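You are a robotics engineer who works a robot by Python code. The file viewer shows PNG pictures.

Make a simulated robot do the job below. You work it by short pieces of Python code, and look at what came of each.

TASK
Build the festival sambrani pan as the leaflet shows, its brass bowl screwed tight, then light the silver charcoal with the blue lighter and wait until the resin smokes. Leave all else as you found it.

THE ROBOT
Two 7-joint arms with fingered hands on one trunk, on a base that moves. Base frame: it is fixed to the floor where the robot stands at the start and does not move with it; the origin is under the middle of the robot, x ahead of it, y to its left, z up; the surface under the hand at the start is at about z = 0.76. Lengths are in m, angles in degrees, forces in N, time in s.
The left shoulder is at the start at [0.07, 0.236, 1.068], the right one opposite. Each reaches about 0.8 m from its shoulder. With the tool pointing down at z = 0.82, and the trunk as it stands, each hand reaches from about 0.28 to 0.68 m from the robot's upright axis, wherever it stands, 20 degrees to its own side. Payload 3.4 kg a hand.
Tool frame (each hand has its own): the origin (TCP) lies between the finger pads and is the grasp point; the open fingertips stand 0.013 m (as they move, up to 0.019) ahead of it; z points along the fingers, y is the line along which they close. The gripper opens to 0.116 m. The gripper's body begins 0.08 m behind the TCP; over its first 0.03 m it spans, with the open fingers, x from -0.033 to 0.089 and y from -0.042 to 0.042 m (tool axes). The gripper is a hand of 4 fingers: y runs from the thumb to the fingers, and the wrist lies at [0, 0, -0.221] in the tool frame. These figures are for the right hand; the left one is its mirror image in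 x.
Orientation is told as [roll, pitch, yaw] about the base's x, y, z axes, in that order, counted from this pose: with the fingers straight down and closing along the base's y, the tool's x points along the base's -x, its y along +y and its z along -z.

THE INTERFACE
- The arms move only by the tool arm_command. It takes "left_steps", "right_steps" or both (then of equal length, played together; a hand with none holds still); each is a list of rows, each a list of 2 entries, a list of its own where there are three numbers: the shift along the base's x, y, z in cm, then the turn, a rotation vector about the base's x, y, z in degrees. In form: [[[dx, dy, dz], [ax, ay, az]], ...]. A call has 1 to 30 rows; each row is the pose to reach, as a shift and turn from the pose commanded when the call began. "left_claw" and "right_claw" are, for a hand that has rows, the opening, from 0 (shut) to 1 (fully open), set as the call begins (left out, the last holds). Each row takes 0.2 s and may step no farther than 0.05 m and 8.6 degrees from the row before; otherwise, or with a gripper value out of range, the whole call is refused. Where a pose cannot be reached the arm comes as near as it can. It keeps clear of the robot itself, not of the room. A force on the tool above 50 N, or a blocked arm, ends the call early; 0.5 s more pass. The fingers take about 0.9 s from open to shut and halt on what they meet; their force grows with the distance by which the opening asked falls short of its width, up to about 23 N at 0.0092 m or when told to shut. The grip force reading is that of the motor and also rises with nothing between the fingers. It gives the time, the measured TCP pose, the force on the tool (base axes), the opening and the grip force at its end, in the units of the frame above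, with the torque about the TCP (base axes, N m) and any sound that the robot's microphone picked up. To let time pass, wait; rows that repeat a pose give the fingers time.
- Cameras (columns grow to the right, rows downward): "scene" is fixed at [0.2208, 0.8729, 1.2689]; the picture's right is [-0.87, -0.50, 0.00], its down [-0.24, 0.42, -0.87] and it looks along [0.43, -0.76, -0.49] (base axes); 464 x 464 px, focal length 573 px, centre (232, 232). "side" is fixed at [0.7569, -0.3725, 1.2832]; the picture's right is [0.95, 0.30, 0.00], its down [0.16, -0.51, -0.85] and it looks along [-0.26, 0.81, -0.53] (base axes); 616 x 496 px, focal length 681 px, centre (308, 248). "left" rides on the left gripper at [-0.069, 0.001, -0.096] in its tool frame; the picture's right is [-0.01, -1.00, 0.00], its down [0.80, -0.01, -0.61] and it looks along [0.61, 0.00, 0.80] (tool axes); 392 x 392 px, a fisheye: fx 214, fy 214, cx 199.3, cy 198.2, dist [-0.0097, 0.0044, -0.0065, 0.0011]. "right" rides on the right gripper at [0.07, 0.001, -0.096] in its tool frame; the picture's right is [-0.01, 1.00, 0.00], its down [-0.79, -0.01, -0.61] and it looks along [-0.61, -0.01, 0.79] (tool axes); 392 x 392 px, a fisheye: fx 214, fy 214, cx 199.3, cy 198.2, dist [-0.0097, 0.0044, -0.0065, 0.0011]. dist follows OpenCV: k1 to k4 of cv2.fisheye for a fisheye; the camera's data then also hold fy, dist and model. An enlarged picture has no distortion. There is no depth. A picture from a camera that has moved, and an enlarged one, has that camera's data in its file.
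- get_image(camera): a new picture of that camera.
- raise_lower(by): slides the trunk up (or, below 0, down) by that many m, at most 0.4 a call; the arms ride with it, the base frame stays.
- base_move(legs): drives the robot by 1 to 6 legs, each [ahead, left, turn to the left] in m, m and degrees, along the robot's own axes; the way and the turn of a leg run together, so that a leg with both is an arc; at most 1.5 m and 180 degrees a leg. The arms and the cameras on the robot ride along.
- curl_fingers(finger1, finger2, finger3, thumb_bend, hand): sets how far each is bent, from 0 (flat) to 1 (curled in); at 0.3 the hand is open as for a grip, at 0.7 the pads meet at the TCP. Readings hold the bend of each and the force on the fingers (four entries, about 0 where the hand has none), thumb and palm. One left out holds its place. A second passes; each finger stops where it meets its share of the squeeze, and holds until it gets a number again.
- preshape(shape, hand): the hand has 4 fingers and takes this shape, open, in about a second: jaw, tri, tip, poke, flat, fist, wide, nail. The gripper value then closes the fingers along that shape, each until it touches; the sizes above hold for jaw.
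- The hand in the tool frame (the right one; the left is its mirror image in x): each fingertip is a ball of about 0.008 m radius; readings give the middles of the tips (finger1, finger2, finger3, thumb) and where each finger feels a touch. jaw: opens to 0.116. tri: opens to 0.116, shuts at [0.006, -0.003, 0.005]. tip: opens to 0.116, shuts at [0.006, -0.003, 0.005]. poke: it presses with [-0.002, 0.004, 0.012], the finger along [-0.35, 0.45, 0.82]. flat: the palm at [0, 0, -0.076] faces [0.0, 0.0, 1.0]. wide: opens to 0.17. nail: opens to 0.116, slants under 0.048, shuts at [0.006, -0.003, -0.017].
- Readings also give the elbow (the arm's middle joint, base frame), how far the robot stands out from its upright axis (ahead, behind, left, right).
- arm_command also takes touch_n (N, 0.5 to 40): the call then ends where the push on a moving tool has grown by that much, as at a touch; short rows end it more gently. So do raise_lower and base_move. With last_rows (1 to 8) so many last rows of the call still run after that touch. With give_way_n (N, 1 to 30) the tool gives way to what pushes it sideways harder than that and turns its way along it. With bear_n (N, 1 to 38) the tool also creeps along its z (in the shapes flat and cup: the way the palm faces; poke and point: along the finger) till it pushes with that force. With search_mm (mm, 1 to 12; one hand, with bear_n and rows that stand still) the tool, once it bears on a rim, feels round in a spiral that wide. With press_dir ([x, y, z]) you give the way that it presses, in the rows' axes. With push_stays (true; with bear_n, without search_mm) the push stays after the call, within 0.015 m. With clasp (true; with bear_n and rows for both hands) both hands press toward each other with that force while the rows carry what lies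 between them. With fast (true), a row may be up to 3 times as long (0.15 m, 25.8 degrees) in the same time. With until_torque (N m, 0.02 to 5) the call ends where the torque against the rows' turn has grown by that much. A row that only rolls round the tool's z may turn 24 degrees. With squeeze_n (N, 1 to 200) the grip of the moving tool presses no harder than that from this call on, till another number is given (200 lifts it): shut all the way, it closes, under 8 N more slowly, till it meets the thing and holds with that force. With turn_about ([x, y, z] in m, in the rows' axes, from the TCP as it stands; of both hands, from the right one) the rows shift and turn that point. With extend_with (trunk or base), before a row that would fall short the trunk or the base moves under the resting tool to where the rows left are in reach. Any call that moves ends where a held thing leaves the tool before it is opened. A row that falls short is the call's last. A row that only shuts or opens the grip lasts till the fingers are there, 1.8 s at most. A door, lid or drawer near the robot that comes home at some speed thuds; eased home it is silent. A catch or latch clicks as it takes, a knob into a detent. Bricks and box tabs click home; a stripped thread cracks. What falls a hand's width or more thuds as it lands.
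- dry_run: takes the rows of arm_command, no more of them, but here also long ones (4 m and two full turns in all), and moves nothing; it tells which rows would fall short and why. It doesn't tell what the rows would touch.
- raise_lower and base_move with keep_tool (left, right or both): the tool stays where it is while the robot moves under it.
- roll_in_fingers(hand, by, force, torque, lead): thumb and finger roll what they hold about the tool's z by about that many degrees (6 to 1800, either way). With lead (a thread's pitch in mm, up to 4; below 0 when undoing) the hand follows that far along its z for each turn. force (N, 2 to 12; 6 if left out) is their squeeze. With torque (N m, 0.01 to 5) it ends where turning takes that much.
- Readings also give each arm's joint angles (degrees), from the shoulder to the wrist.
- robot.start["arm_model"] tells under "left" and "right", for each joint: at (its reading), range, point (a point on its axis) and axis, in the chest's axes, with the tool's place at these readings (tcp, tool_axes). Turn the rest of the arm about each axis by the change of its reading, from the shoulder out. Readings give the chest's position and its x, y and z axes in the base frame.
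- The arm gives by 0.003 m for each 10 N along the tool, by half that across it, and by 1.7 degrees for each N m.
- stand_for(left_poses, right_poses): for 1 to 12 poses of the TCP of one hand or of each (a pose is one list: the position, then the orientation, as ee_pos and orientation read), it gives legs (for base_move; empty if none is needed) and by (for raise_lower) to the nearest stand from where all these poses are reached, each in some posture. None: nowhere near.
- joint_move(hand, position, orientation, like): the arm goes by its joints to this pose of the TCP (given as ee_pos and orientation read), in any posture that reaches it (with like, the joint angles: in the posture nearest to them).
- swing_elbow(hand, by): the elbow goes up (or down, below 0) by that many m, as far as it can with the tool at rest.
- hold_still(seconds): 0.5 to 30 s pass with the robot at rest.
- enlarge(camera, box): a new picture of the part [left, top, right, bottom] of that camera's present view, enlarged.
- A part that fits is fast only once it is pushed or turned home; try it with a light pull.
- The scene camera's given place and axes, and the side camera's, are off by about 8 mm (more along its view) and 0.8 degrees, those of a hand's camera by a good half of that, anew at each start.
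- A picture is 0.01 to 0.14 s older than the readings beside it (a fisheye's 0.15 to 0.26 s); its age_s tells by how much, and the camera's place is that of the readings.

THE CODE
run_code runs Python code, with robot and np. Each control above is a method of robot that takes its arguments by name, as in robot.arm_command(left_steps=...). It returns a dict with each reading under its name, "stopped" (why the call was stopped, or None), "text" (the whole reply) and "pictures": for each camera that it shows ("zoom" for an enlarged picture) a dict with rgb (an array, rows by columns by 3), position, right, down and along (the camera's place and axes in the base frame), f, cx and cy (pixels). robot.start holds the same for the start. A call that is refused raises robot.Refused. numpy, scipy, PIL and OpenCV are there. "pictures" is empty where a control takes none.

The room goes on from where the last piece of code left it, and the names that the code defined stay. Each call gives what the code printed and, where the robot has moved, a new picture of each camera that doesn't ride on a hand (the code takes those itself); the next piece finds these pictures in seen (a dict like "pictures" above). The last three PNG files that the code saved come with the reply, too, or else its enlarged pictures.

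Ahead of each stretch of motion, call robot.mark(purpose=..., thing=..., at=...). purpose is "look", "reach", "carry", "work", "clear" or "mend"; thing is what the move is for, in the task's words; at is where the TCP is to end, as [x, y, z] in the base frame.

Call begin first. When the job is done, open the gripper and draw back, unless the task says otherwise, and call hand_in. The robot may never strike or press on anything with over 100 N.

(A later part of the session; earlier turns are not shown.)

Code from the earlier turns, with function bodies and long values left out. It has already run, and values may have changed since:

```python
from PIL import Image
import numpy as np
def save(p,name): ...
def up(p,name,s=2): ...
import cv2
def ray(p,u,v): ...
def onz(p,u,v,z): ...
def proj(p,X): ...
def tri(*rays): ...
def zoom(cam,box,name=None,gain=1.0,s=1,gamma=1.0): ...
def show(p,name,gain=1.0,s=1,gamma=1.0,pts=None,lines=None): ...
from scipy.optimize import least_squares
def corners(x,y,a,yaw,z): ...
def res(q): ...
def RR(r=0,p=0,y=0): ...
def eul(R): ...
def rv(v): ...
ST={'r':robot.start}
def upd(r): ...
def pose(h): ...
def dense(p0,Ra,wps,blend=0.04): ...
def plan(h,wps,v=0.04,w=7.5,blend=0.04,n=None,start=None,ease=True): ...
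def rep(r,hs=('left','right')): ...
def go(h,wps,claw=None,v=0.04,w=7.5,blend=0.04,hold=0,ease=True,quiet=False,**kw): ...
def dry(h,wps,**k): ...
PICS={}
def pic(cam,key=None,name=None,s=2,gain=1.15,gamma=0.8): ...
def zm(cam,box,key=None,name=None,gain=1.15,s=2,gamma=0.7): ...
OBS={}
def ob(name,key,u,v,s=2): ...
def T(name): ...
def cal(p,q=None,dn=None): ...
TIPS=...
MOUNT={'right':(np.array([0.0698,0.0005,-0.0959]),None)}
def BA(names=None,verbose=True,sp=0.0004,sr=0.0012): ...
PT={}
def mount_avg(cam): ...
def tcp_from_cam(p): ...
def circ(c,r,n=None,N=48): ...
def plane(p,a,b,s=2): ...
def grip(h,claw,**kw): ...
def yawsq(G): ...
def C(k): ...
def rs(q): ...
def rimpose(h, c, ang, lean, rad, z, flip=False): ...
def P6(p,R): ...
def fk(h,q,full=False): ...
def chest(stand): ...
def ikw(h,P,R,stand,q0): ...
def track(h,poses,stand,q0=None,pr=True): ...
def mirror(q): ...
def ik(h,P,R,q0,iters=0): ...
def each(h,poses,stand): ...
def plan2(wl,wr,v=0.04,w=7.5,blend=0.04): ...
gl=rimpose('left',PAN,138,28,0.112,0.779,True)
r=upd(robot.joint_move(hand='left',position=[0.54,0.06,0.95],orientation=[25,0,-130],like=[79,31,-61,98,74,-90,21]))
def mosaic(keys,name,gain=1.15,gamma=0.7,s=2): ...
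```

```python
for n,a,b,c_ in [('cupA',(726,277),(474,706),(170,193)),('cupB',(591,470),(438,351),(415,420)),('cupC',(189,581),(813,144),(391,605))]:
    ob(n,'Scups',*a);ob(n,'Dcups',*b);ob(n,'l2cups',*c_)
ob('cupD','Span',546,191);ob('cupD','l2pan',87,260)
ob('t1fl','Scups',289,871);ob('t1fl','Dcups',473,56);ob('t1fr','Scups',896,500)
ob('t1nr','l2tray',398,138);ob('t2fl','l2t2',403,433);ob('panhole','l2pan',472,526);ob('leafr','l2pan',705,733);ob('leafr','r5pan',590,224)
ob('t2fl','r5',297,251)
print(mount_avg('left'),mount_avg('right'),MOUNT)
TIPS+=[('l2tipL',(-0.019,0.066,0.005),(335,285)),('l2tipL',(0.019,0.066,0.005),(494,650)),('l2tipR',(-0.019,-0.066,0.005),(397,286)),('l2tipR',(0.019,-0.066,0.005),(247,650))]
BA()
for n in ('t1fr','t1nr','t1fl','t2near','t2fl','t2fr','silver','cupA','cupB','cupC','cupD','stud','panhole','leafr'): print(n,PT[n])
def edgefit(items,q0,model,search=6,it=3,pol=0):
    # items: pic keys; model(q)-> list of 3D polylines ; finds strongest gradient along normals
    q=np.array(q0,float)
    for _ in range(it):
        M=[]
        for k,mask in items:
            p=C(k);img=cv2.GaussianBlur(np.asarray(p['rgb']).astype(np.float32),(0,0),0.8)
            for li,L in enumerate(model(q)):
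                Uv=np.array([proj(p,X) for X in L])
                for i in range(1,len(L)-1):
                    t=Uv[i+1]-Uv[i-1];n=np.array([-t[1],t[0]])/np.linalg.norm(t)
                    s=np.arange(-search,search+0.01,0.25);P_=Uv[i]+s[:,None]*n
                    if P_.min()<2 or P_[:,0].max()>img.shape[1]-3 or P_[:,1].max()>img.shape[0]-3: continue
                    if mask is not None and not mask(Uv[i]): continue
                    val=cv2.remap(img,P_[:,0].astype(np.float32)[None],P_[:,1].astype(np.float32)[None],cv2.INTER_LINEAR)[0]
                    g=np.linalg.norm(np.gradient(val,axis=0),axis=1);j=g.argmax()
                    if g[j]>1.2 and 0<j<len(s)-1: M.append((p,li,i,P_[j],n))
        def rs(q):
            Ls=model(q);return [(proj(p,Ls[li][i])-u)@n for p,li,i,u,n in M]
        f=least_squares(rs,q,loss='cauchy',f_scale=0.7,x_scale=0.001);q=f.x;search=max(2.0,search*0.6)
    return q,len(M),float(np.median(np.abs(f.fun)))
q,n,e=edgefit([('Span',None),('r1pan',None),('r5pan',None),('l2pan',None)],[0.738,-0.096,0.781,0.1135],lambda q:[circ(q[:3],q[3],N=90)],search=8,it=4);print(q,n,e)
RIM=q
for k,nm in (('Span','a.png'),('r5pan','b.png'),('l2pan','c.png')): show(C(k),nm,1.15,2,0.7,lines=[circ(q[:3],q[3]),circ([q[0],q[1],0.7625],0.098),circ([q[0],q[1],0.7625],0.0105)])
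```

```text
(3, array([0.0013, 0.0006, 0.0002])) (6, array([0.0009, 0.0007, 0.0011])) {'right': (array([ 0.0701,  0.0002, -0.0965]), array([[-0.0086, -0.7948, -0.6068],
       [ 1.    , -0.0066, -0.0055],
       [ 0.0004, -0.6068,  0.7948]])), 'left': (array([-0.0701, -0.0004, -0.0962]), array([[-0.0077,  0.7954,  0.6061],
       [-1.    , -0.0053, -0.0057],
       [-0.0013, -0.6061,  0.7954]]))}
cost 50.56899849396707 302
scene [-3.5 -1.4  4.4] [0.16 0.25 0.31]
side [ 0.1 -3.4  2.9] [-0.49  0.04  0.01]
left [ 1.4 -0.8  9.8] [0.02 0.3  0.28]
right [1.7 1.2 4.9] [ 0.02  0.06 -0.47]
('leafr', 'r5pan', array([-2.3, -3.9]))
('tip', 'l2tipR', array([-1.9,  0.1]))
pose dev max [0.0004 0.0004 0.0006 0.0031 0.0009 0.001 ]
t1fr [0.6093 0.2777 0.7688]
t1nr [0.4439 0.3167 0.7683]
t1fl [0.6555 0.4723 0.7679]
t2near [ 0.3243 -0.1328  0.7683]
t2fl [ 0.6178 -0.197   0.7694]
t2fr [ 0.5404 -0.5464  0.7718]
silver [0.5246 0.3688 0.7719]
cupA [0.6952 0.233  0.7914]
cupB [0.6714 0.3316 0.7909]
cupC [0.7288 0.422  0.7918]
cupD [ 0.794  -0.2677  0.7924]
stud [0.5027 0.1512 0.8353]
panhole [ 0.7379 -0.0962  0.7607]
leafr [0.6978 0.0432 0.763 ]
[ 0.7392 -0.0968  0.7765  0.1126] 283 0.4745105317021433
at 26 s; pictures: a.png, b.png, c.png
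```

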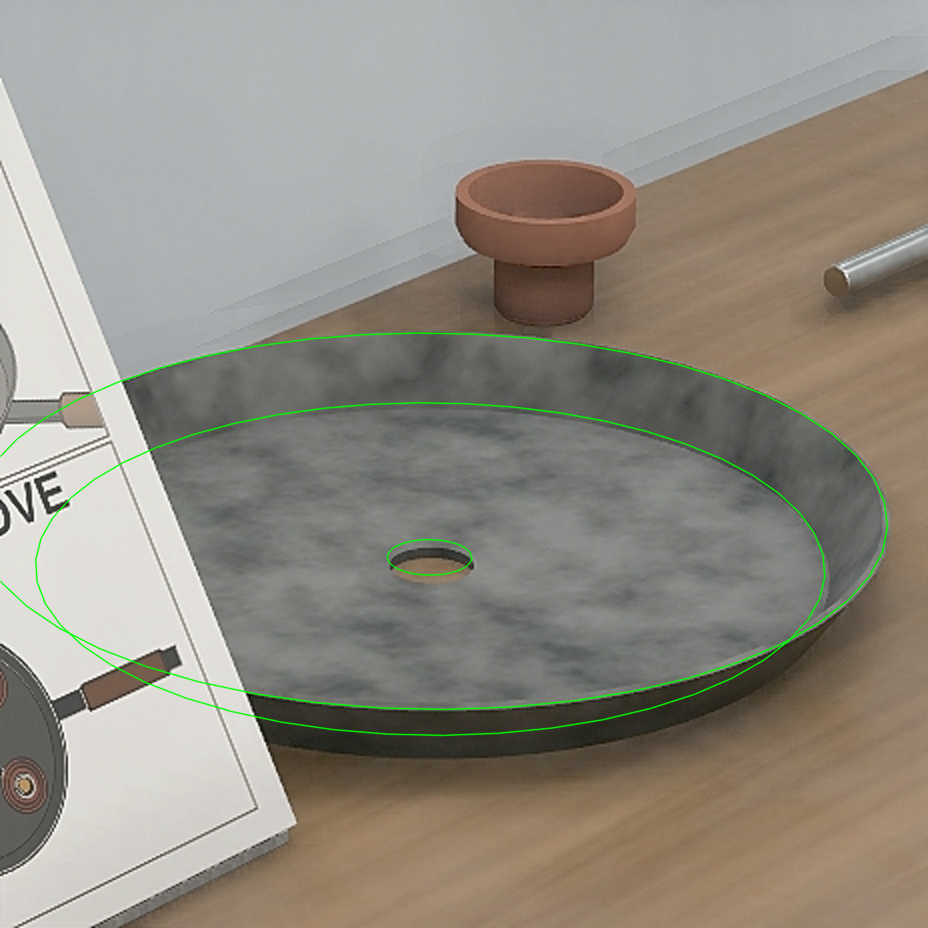

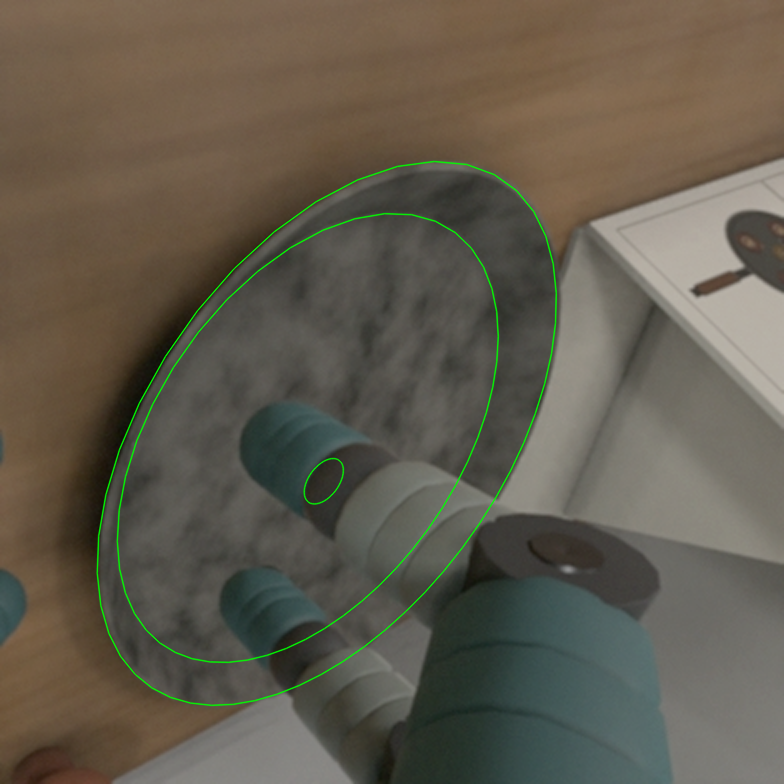

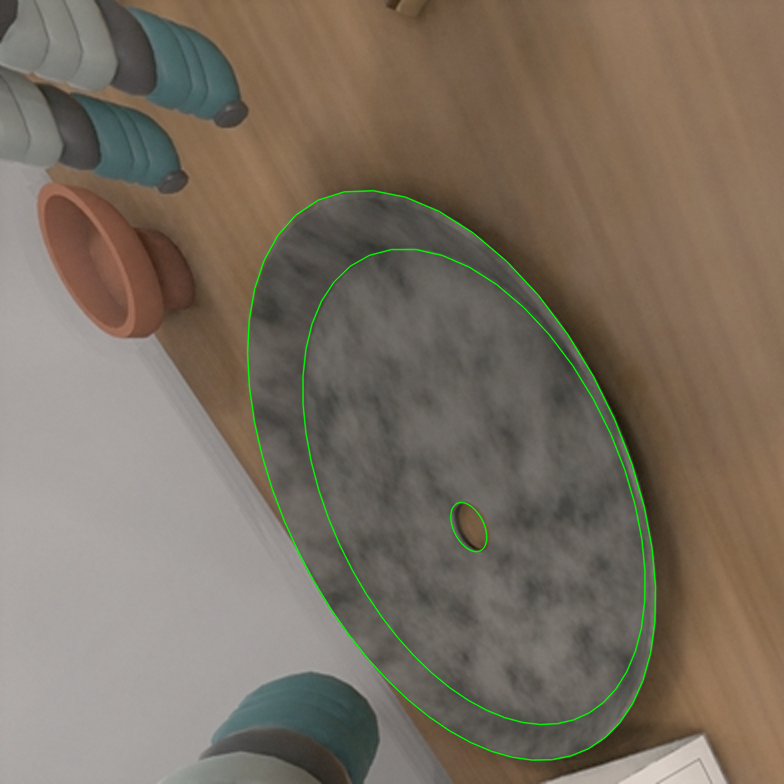

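```python
r=upd(robot.base_move(legs=[[0.06,0,0]]));rep(r);print(r['robot x, y, heading'],r['chest position'])
PAN=RIM[:2].copy()
gl=rimpose('left',PAN,138,28,0.1108,0.7765,True);gr=rimpose('right',PAN,-112,28,0.1108,0.7765,True)
def go2(wl,wr,cl=None,cr=None,v=0.04,w=7.5,blend=0.04,hold=0,dry_=False,**kw):
    a,b=plan2(wl,wr,v,w,blend);a+=[a[-1]]*hold;b+=[b[-1]]*hold
    if dry_:
        r=robot.dry_run(left_steps=a,right_steps=b);print(len(a),r['text']);return r
    if cl is not None: kw['left_claw']=float(cl)
    if cr is not None: kw['right_claw']=float(cr)
    r=upd(robot.arm_command(left_steps=a,right_steps=b,**kw));rep(r);return r
wl=[(gl[0]-gl[1][:,2]*0.04,gl[1])];wr=[(gr[0]-gr[1][:,2]*0.04,gr[1])]
d_=go2(wl,wr,dry_=True)
if 'fall short' not in d_['text']:
    go2(wl,wr,0.16,0.16,v=0.03)
    pic('left','l3','a.png');pic('right','r6','b.png')
```

```text
t 27.9 stopped: None
  left [0.599, 0.0604, 0.9504] [25.2, 0.1, -129.8] F [0.3, 0.6, 0.8] T [0.01, 0.01, -0.03] w 0.116 g 0.0 ff [0.0, 0.0, 0.0, 0.1, 0.0, 0.0]
  right [0.6953, -0.1999, 0.8387] [28.1, 0.0, -22.0] F [-1.0, 0.5, -0.1] T [0.03, 0.01, 0.0] w 0.0433 g 0.1 ff [0.0, 0.1, 0.1, 0.1, 0.0, 0.0]
[0.0588, 0.0002, -0.1] [0.0629, -0.0001, 1.0627]
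6 every row is in reach
left fingertips at the last pose, as now bent (base frame): [[0.676, -0.065, 0.838], [0.701, -0.037, 0.838], [0.615, 0.041, 0.776], [0.589, 0.013, 0.776]]
right fingertips at the last pose, as now bent (base frame): [[0.683, -0.183, 0.822], [0.719, -0.198, 0.822], [0.7, -0.245, 0.794], [0.664, -0.231, 0.795]]
t 30.7 stopped: None
  left [0.6432, -0.0106, 0.8115] [27.9, -0.3, -132.1] F [-0.9, -0.3, -0.3] T [0.01, 0.02, 0.02] w 0.0181 g 0.0 ff [0.0, 0.0, 0.0, 0.1, 0.1, 0.1]
  right [0.6913, -0.2169, 0.8107] [28.1, 0.0, -22.0] F [0.4, 0.2, 1.0] T [-0.02, -0.01, 0.01] w 0.0174 g 0.0 ff [0.0, 0.1, 0.1, 0.0, 0.0, 0.0]
  | left joints allow a turn about the tool's z of: [190.0, -190.0]
  | right joints allow a turn about the tool's z of: [220.0, -120.0]
at 31 s; pictures: scene, side, a.png, b.png
```

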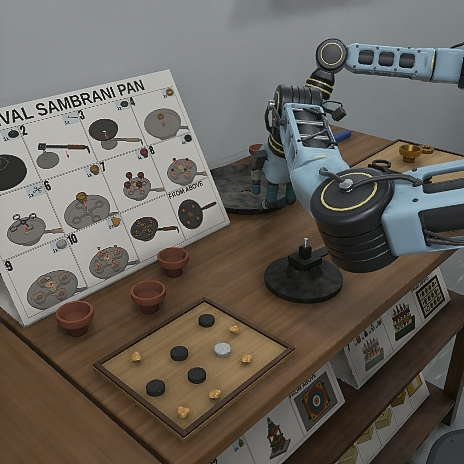

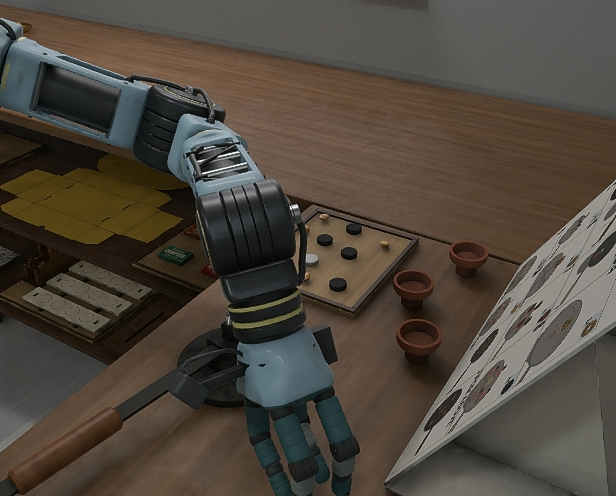

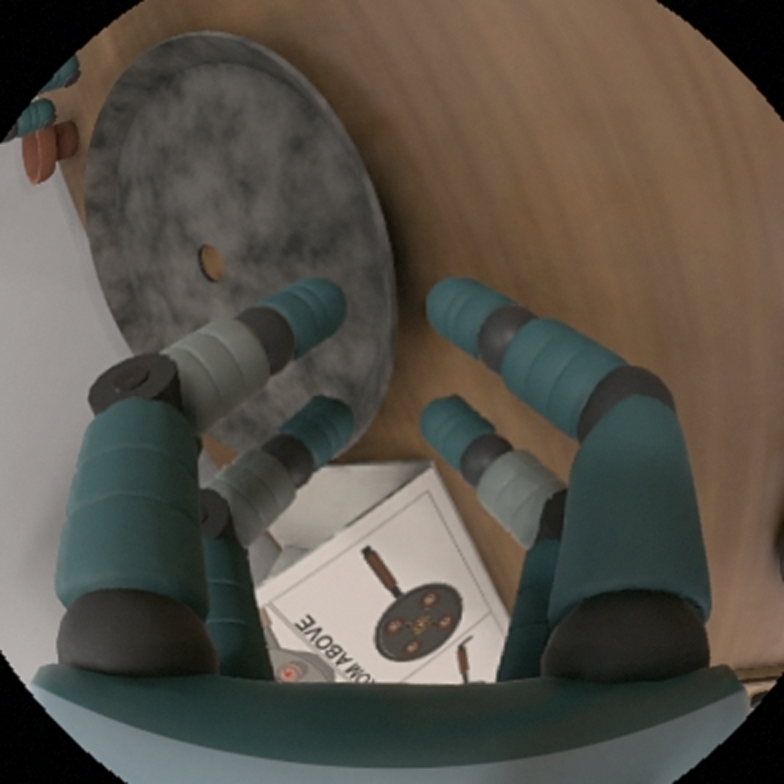

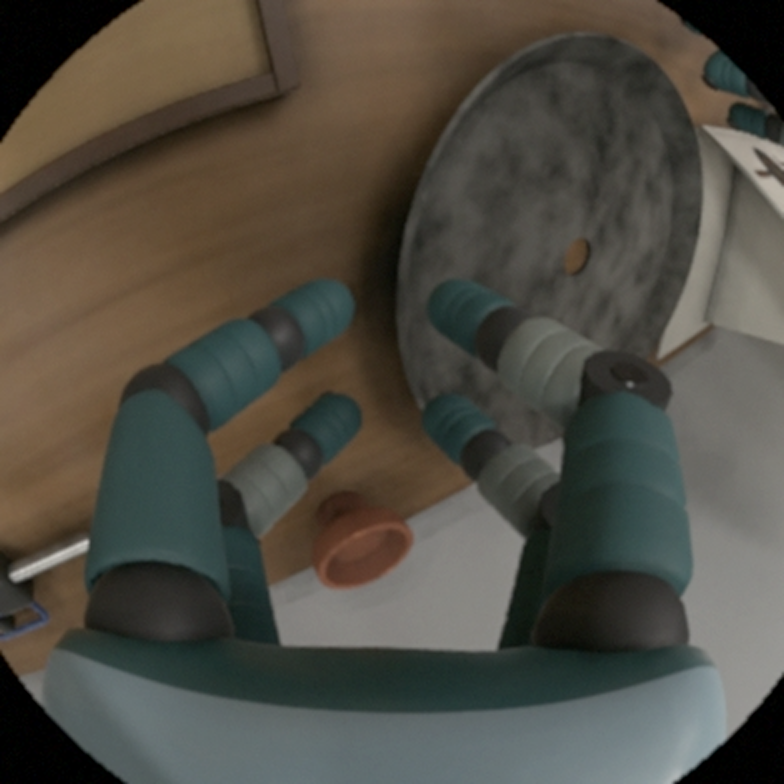

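```python
zm('left',[80,90,250,260],'l3z');zm('right',[140,90,310,260],'r6z');zm('right',[140,230,220,310],'r6cup');zm('right',[110,10,180,80],'r6t2');zm('left',[180,200,260,280],'l3leaf')
q=RIM
def tipcircles(p,h):
    tp,tR=tcp_from_cam(PICS[p]) ;out=[]
    for t in ST['r'][h+'_fingertips']:
        X=tp+tR@np.array(t);out.append(circ(X,0.008,X-C(p)['position']))
    return out
for k,nm,h in (('l3z','a.png','left'),('r6z','b.png','right')): show(C(k),nm,1.2,2,0.7,lines=[circ(q[:3],q[3],N=120),circ([q[0],q[1],0.7607],0.0103)]+tipcircles(k,h))
mosaic(['r6t2','l3leaf'],'c.png');print(proj(C('r6t2'),PT['t2fl'])*2,proj(C('l3leaf'),PT['leafr'])*2)
```

```text
[454.7859 483.1127] [345.9741 296.1374]
at 31 s; pictures: a.png, b.png, c.png
```

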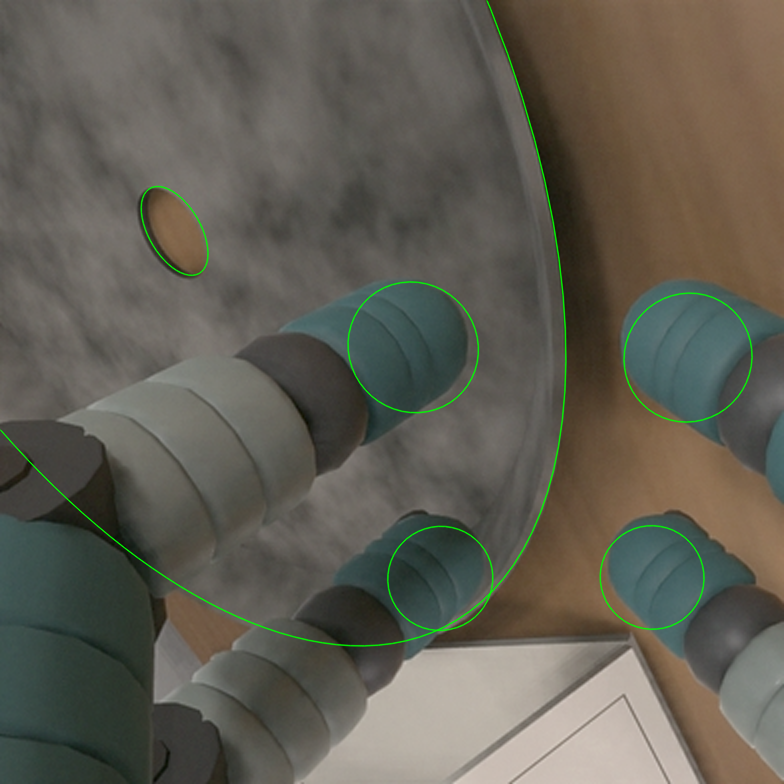

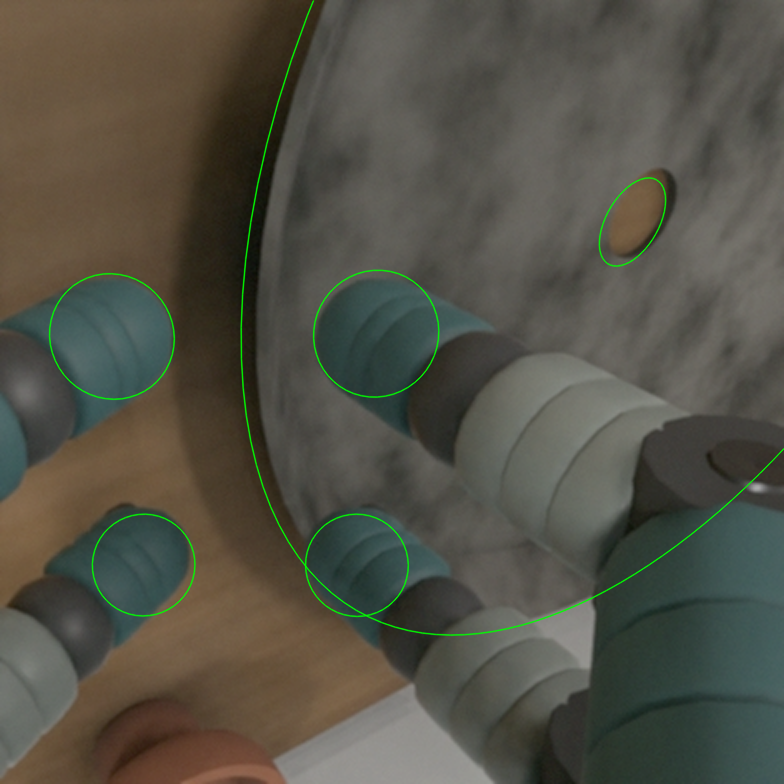

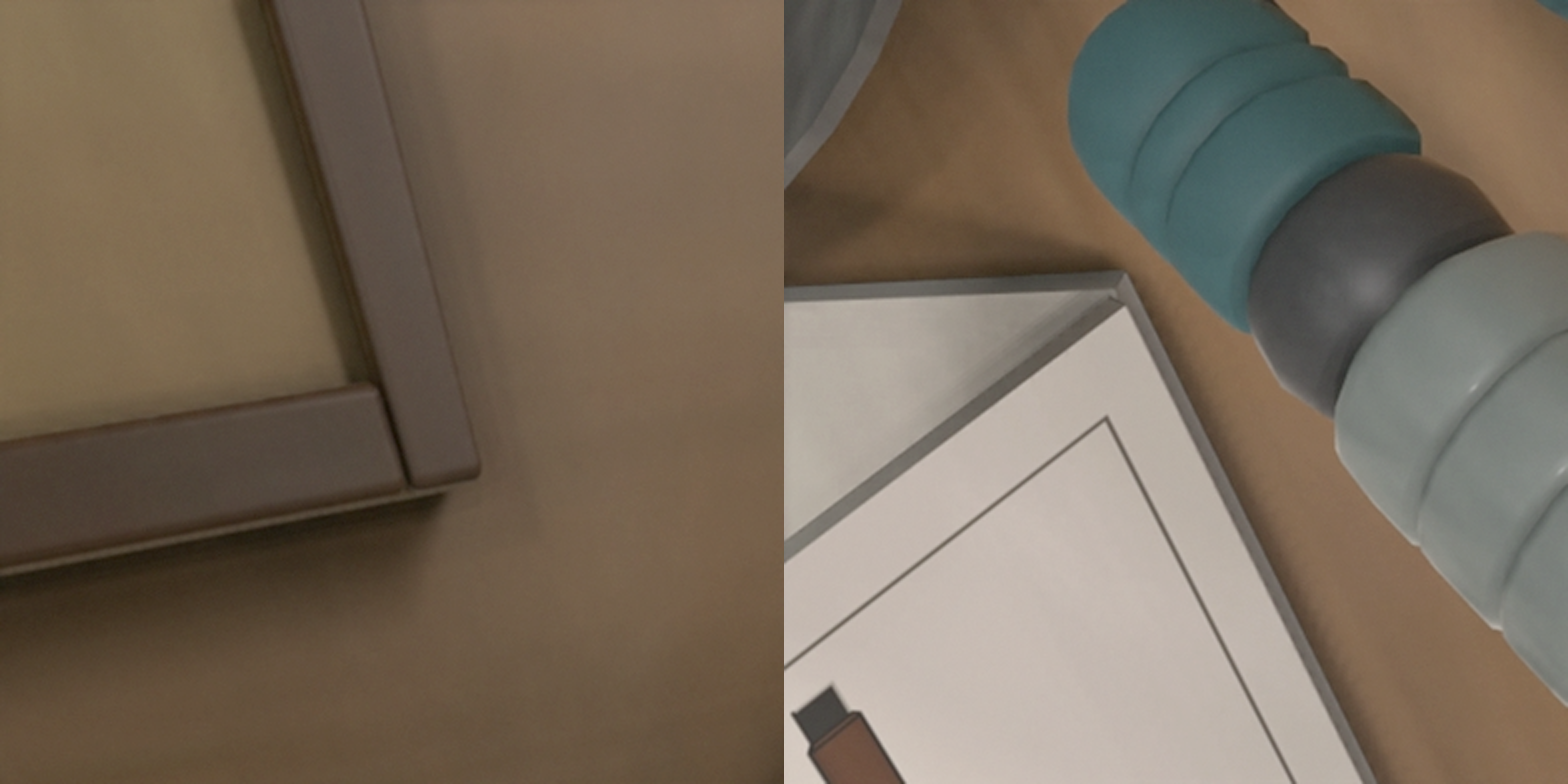

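```python
ob('t2fl','r6t2',480,475);ob('leafr','l3leaf',343,306);ob('panhole','l3z',173,231);ob('panhole','r6z',640,213)
OBS['leafr']=[o for o in OBS['leafr'] if o[0] not in('r5pan','r1pan')]
ob('cupD','r6',365,556)
TIPS=[t for t in TIPS if t[0]=='r2tips']
wl_=ST['r']['left_gripper_width']/2+0.008;wr_=ST['r']['right_gripper_width']/2+0.008
TIPS+=[('l3z',(-0.019,wl_,0.005),(404,344)),('l3z',(-0.019,-wl_,0.005),(685,343)),('l3z',(0.019,wl_,0.005),(437,568)),('l3z',(0.019,-wl_,0.005),(660,567))]
TIPS+=[('r6z',(0.019,wr_,0.005),(379,340)),('r6z',(0.019,-wr_,0.005),(111,339)),('r6z',(-0.019,wr_,0.005),(360,561)),('r6z',(-0.019,-wr_,0.005),(138,560))]
print(mount_avg('left'),mount_avg('right'))
BA(sp=0.0008,sr=0.0017)
for n in ('t1fr','t1nr','t1fl','t2near','t2fl','t2fr','silver','cupA','cupB','cupC','cupD','stud','panhole','leafr'): print(n,PT[n])
q,n,e=edgefit([('Span',None),('r1pan',None),('r5pan',None),('l2pan',None)],RIM,lambda q:[circ(q[:3],q[3],N=90)],search=6,it=4);print(q,n,e);RIM=q
for k,h,pts in (('l3z','left',[(490,10),(528,130),(553,240),(565,340),(558,450),(535,530)]),('r6z','right',[(323,10),(285,120),(262,230),(256,330),(266,440),(290,515)])):
    tp,tR=tcp_from_cam(PICS[k]);X=np.array([onz(C(k),u/2,v/2,RIM[2]) for u,v in pts])
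    print(h,(np.linalg.norm(X[:,:2]-RIM[:2],axis=1)-RIM[3]).round(4));print((X-tp)@tR, tp-pose(h)[0])
```

```text
(4, array([0.0013, 0.0008, 0.0001])) (7, array([0.0009, 0.0007, 0.001 ]))
cost 34.95029470934371 328
scene [-1.7 -4.6  4.7] [0.04 0.17 0.31]
side [ 0.4 -2.   3.8] [-0.25 -0.04 -0.04]
left [1.4 0.5 8.2] [0.01 0.4  0.26]
right [1.5 1.3 3.7] [-0.1   0.21 -0.39]
pose dev max [0.0005 0.0015 0.001  0.0015 0.0012 0.0008]
t1fr [0.6083 0.278  0.771 ]
t1nr [0.443  0.317  0.7709]
t1fl [0.654  0.4725 0.7707]
t2near [ 0.3239 -0.1321  0.7692]
t2fl [ 0.6175 -0.1963  0.7705]
t2fr [ 0.5412 -0.5472  0.771 ]
silver [0.5236 0.369  0.7744]
cupA [0.694  0.2336 0.7934]
cupB [0.6701 0.332  0.7932]
cupC [0.7272 0.4223 0.7943]
cupD [ 0.7933 -0.2664  0.7933]
stud [0.5022 0.1514 0.8371]
panhole [ 0.7376 -0.0956  0.7618]
leafr [0.6964 0.0445 0.7649]
[ 0.7391 -0.0961  0.7776  0.1127] 281 0.3006330764989857
left [ 0.0001 -0.0004 -0.0003  0.0002  0.0004  0.0008]
[[-0.0515  0.0079  0.0433]
 [-0.0365  0.0028  0.0405]
 [-0.0208 -0.0009  0.0385]
 [-0.0042 -0.003   0.0374]
 [ 0.0184 -0.0018  0.0379]
 [ 0.0395  0.0029  0.0402]] [0.0013 0.0003 0.0005]
right [-0.0015 -0.0014 -0.0016 -0.0022 -0.0024 -0.0024]
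[[ 0.0518  0.0108  0.0438]
 [ 0.0378  0.0055  0.041 ]
 [ 0.0218  0.002   0.0392]
 [ 0.0046  0.001   0.0386]
 [-0.0186  0.0028  0.0396]
 [-0.0389  0.008   0.0423]] [0.001  0.     0.0005]
at 31 s; pictures: none, as the robot has not moved
```

```python
lp,lR=pose('left');rp,rR=pose('right')
wl=[(lp+lR@[0,0.0006,0.018],lR),(lp+lR@[0,0.0006,0.035],lR)];wr=[(rp+rR@[0,0.004,0.018],rR),(rp+rR@[0,0.004,0.036],rR)]
r=go2(wl,wr,0.075,0.075,v=0.008,blend=0.008,touch_n=3)
z0=[[0,0,0],[0,0,0]]
if not r['stopped']:
    r=upd(robot.arm_command(left_steps=[z0]*3,right_steps=[z0]*3,bear_n=2));rep(r)
zm('left',[130,110,260,240],'l4z','a.png');zm('right',[130,110,260,240],'r7z','b.png');zm('scene',[205,150,315,230],None,'c.png');
```

```text
t 32.8 stopped: None
  left [0.6553, -0.022, 0.7816] [27.8, -0.2, -132.1] F [0.2, 0.7, 1.0] T [0.02, 0.0, 0.0] w 0.0072 g 0.1 ff [0.0, 0.0, 0.0, 0.0, 0.0, 0.0]
  right [0.698, -0.1974, 0.7819] [28.1, 0.0, -22.0] F [-0.4, -0.4, 0.3] T [0.01, -0.01, -0.03] w 0.0087 g 0.1 ff [0.0, 0.0, 0.0, 0.1, 0.0, 0.0]
  | left joints allow a turn about the tool's z of: [190.0, -190.0]
  | right joints allow a turn about the tool's z of: [220.0, -110.0]
t 33.8 stopped: None
  left [0.6564, -0.0217, 0.7792] [27.8, -0.1, -132.1] F [-0.6, -0.8, 0.1] T [0.03, 0.01, 0.02] w 0.0072 g 0.1 ff [0.1, 0.1, 0.0, 0.0, 0.0, 0.1]
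  right [0.6984, -0.1963, 0.7799] [28.1, 0.0, -22.0] F [0.5, 0.0, 0.4] T [0.01, -0.02, 0.0] w 0.0087 g 0.0 ff [0.0, 0.1, 0.0, 0.1, 0.0, 0.1]
  | left joints allow a turn about the tool's z of: [190.0, -190.0]
  | right joints allow a turn about the tool's z of: [220.0, -110.0]
at 34 s; pictures: scene, side, a.png, b.png, c.png
```

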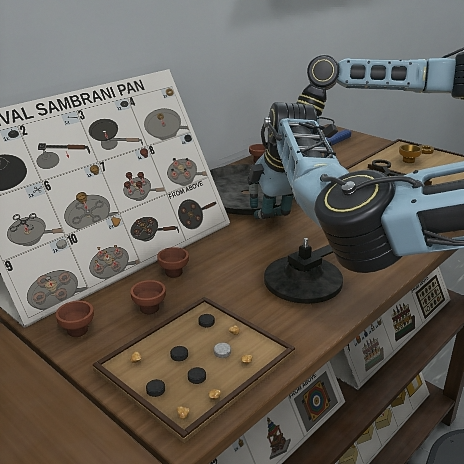

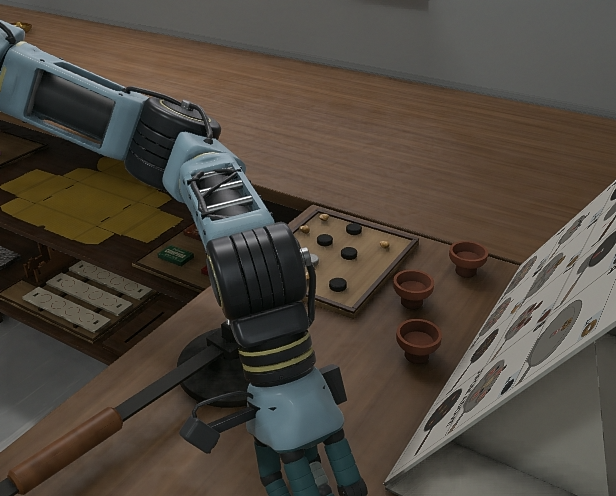

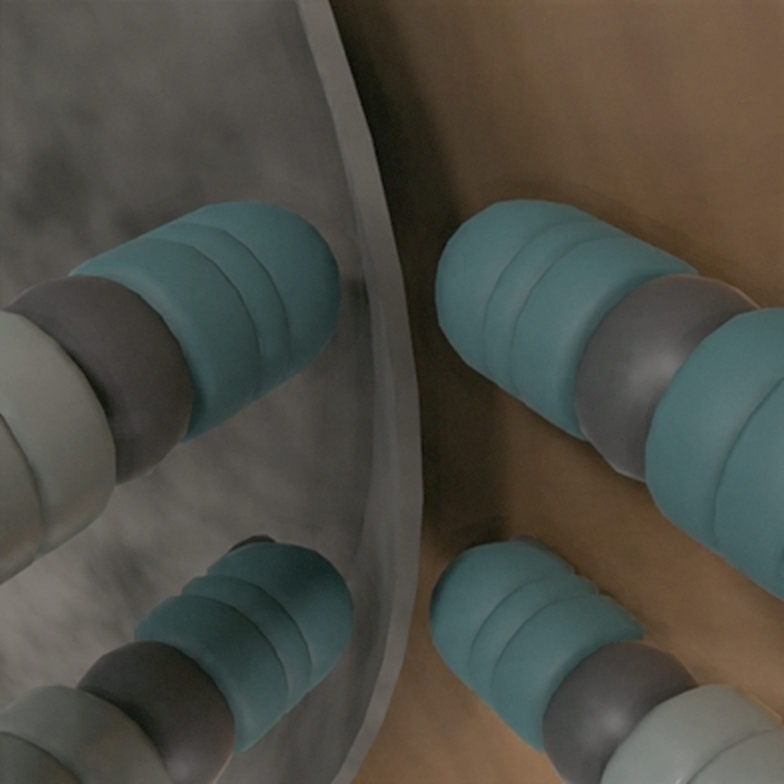

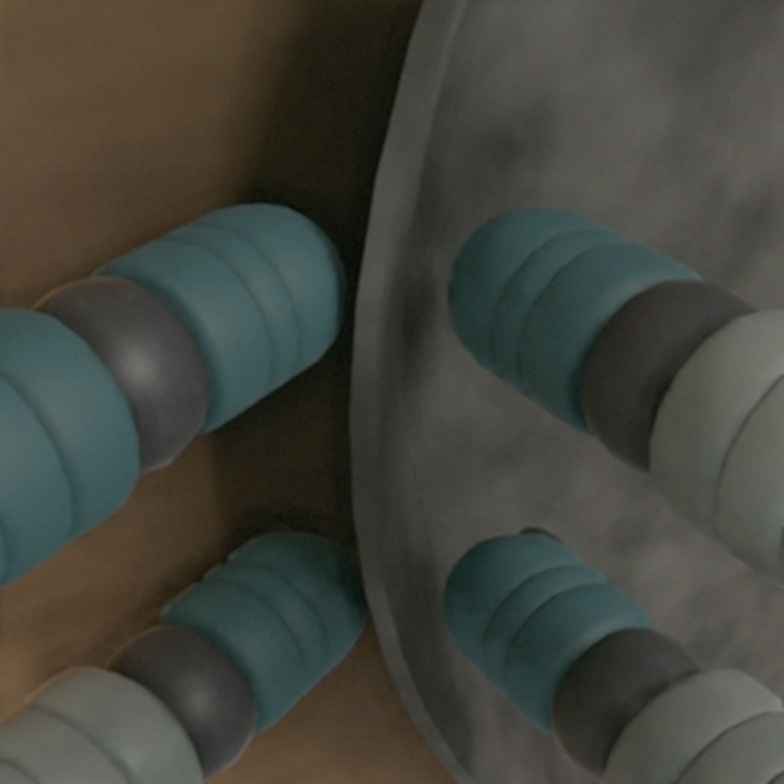

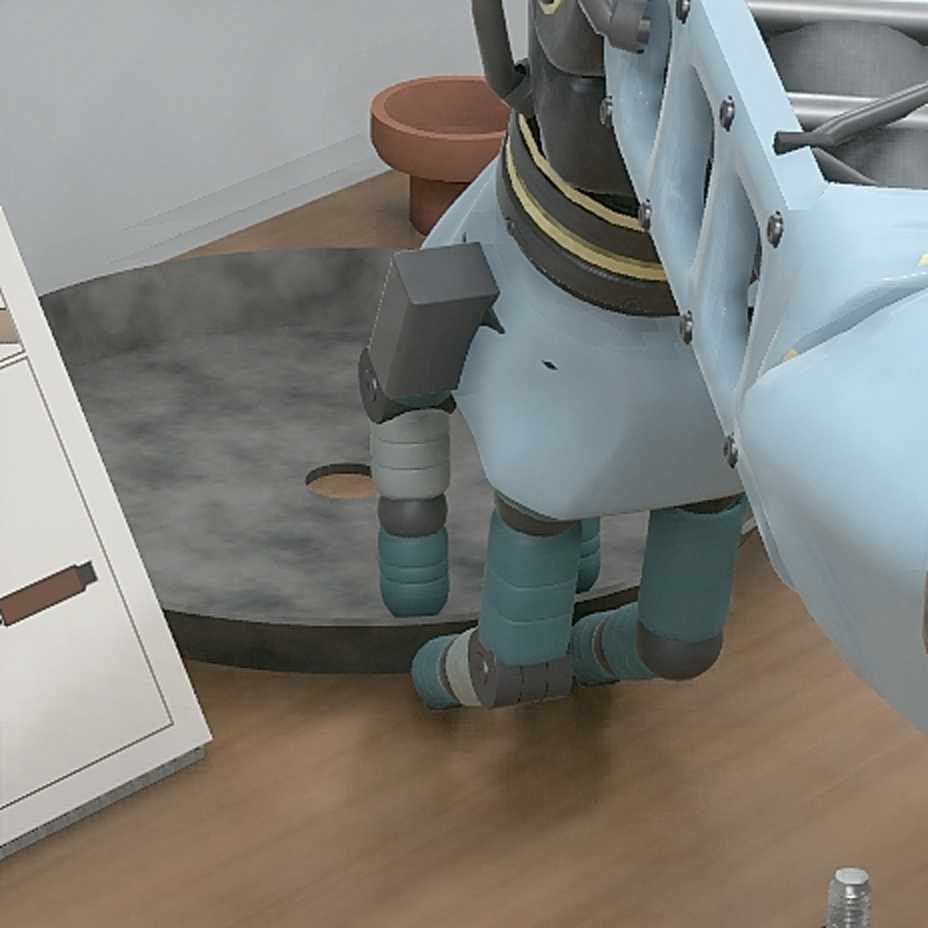

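```python
rp,rR=pose('right');s_=list(map(float,(rR@[0,-0.001,0])*100))
r=upd(robot.arm_command(left_steps=[z0]*8,right_steps=[[s_,[0,0,0]]]*8,bear_n=2));rep(r)
zm('left',[130,110,260,240],'l4z','a.png');zm('right',[130,110,260,240],'r7z','b.png');
```

```text
t 35.6 stopped: None
  left [0.6572, -0.0234, 0.778] [27.8, -0.1, -132.1] F [-0.4, 0.8, 3.3] T [0.0, 0.05, -0.01] w 0.0085 g 0.1 ff [0.0, 0.0, 0.9, 0.0, 2.1, 0.0]
  right [0.6981, -0.195, 0.7783] [28.1, 0.0, -22.0] F [-0.3, -1.0, 1.4] T [-0.04, 0.04, 0.0] w 0.0087 g 0.0 ff [0.1, 0.0, 0.0, 0.1, 1.3, 0.0]
  | left joints allow a turn about the tool's z of: [190.0, -190.0]
  | right joints allow a turn about the tool's z of: [220.0, -110.0]
at 36 s; pictures: scene, side, a.png, b.png
```

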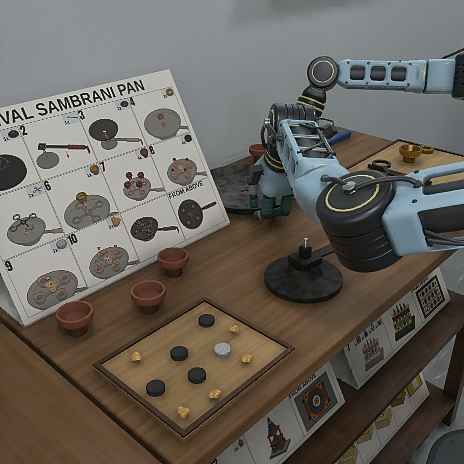

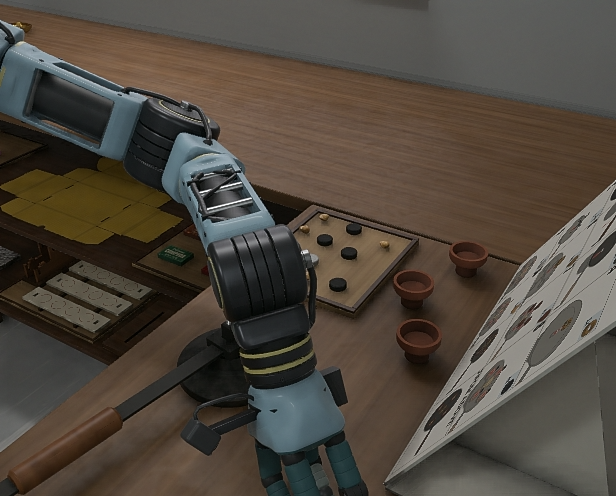

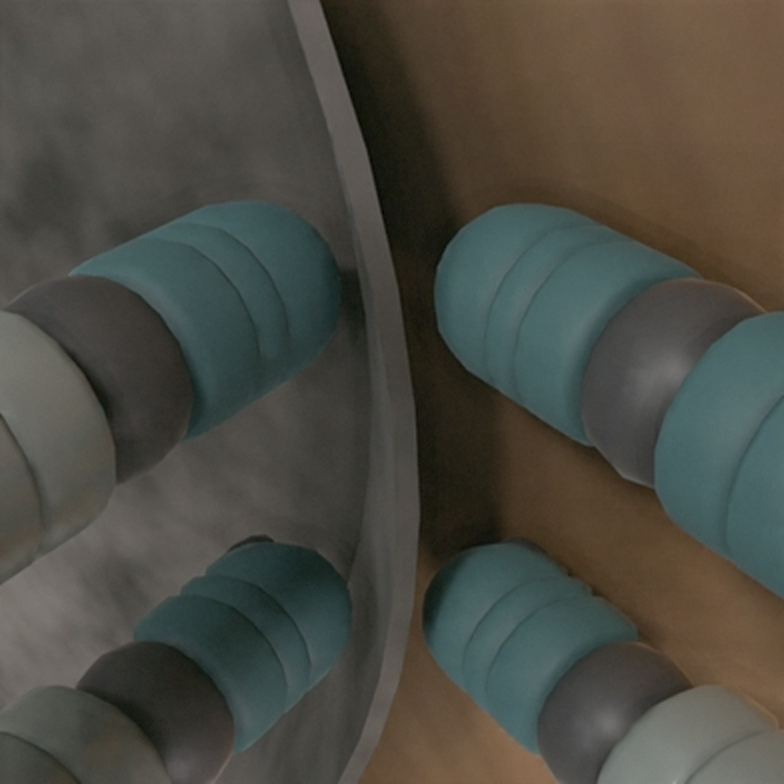

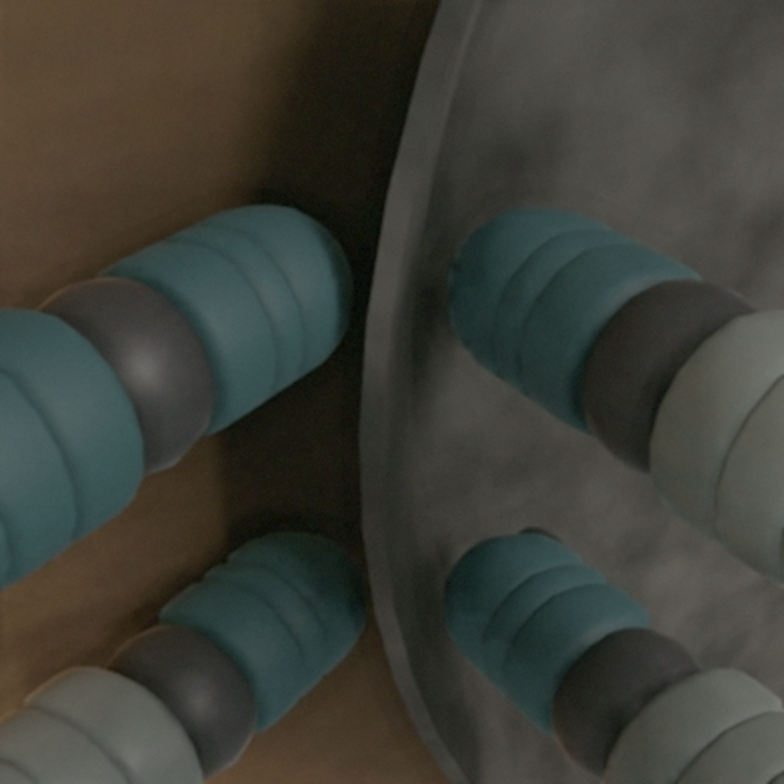

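```python
r=upd(robot.arm_command(left_steps=[z0],right_steps=[z0],left_claw=0,right_claw=0));rep(r);print(r['left_fingertips'],r['right_fingertips'])
zm('left',[130,110,260,240],'l4z','a.png');zm('right',[130,110,260,240],'r7z','b.png');pic('left','l4');pic('right','r7');zm('right',[260,95,340,175],'r7hole','c.png');
```

```text
t 36.8 stopped: None
  left [0.6583, -0.0252, 0.7774] [27.9, -0.1, -132.1] F [2.2, -2.1, 0.2] T [-0.03, -0.08, 0.06] w 0.0016 g 22.9 ff [21.1, 21.2, 19.5, 0.1, 20.5, 0.0]
  right [0.6992, -0.1952, 0.7768] [28.2, -0.1, -21.9] F [-0.4, 2.7, -0.1] T [0.1, -0.1, 0.06] w 0.0007 g 23.0 ff [20.4, 21.2, 19.8, 0.1, 20.9, 0.0]
  | left joints allow a turn about the tool's z of: [190.0, -190.0]
  | right joints allow a turn about the tool's z of: [220.0, -110.0]
[[-0.0183, 0.0069, 0.0038], [0.0183, 0.0075, 0.0042], [0.0188, -0.0055, 0.0033], [-0.0189, -0.0058, 0.0024]] [[0.0186, 0.0061, 0.0043], [-0.0187, 0.0081, 0.0038], [-0.0189, -0.005, 0.0038], [0.0194, -0.0053, 0.0039]]
at 37 s; pictures: scene, side, a.png, b.png, c.png
```

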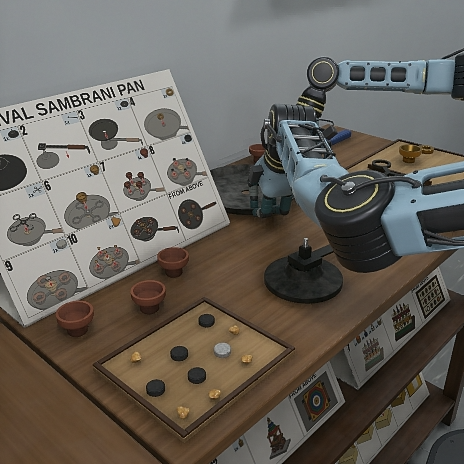

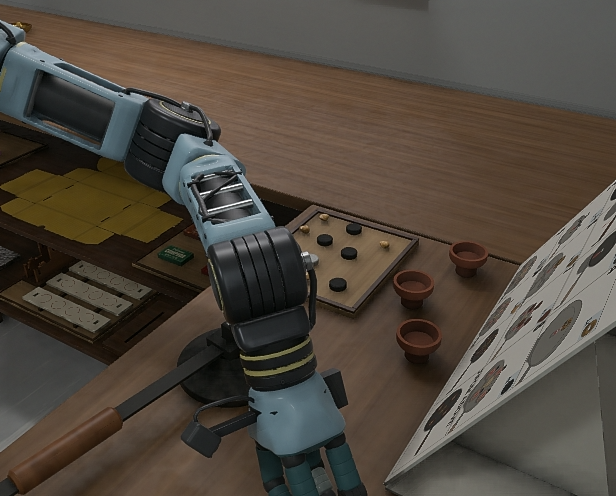

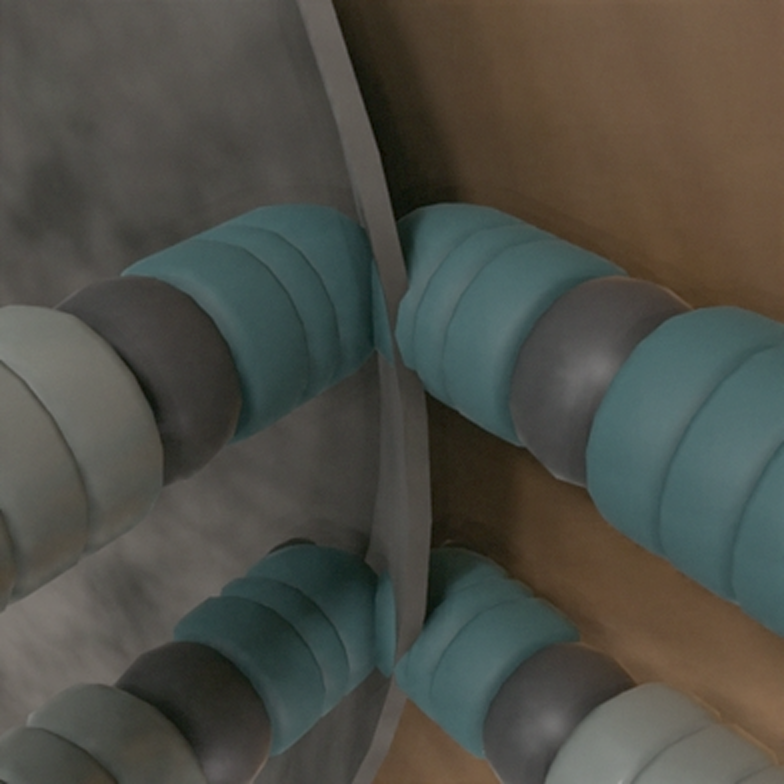

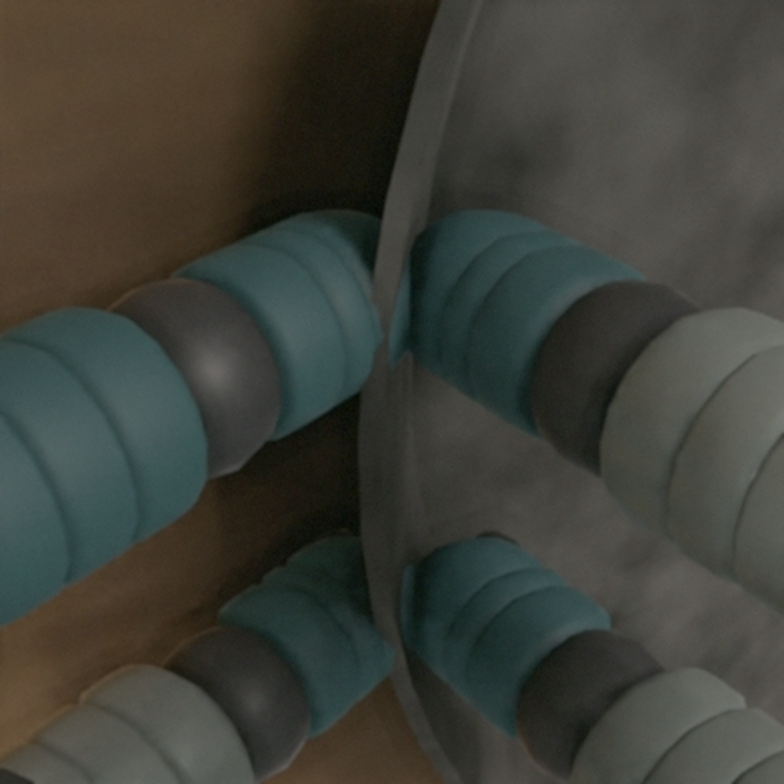

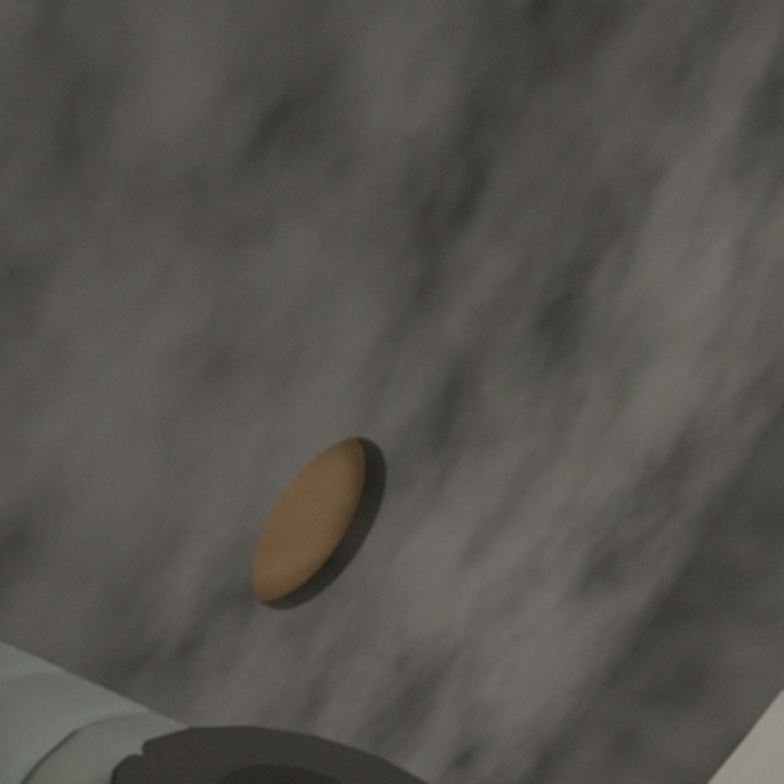

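```python
def rows2(cen,wps,v=0.03,w=5,blend=0.04,ease=True):
    rows=plan('left',wps,v,w,blend,start=(np.array(cen,float),np.eye(3)),ease=ease);out={}
    for h in ('left','right'):
        p=pose(h)[0]-cen
        out[h+'_steps']=[[[round(float(x),3) for x in np.array(d)+100*(rv(w_)@p-p)],w_] for d,w_ in rows]
    return out
cen=np.array([PAN[0],PAN[1],0.760])
robot.mark(purpose='carry',thing='pan',at=[0.40,0.108,0.822])
lp0,lR0=pose('left');rp0,rR0=pose('right')
r=upd(robot.arm_command(**rows2(cen,[(cen+[-0.004,0,0.025],np.eye(3))],v=0.012)));rep(r)
zm('right',[260,95,340,175],'r8hole','c.png');zm('scene',[195,135,305,225],'Span2','a.png');zm('left',[130,110,260,240],'l5z','b.png');
```

```text
t 38.1 stopped: None
  left [0.653, -0.0237, 0.8004] [28.0, -0.4, -132.1] F [0.7, -3.0, -2.7] T [-0.2, 0.13, -0.01] w 0.0015 g 22.8 ff [23.5, 19.0, 21.3, 0.1, 20.3, 0.0]
  right [0.6953, -0.1955, 0.8015] [28.1, 0.4, -21.8] F [-0.8, 2.1, -3.4] T [0.06, 0.17, 0.07] w 0.0007 g 23.0 ff [23.5, 18.5, 20.4, 0.0, 21.8, 0.1]
  | left joints allow a turn about the tool's z of: [190.0, -180.0]
  | right joints allow a turn about the tool's z of: [220.0, -120.0]
at 38 s; pictures: scene, side, c.png, a.png, b.png
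```

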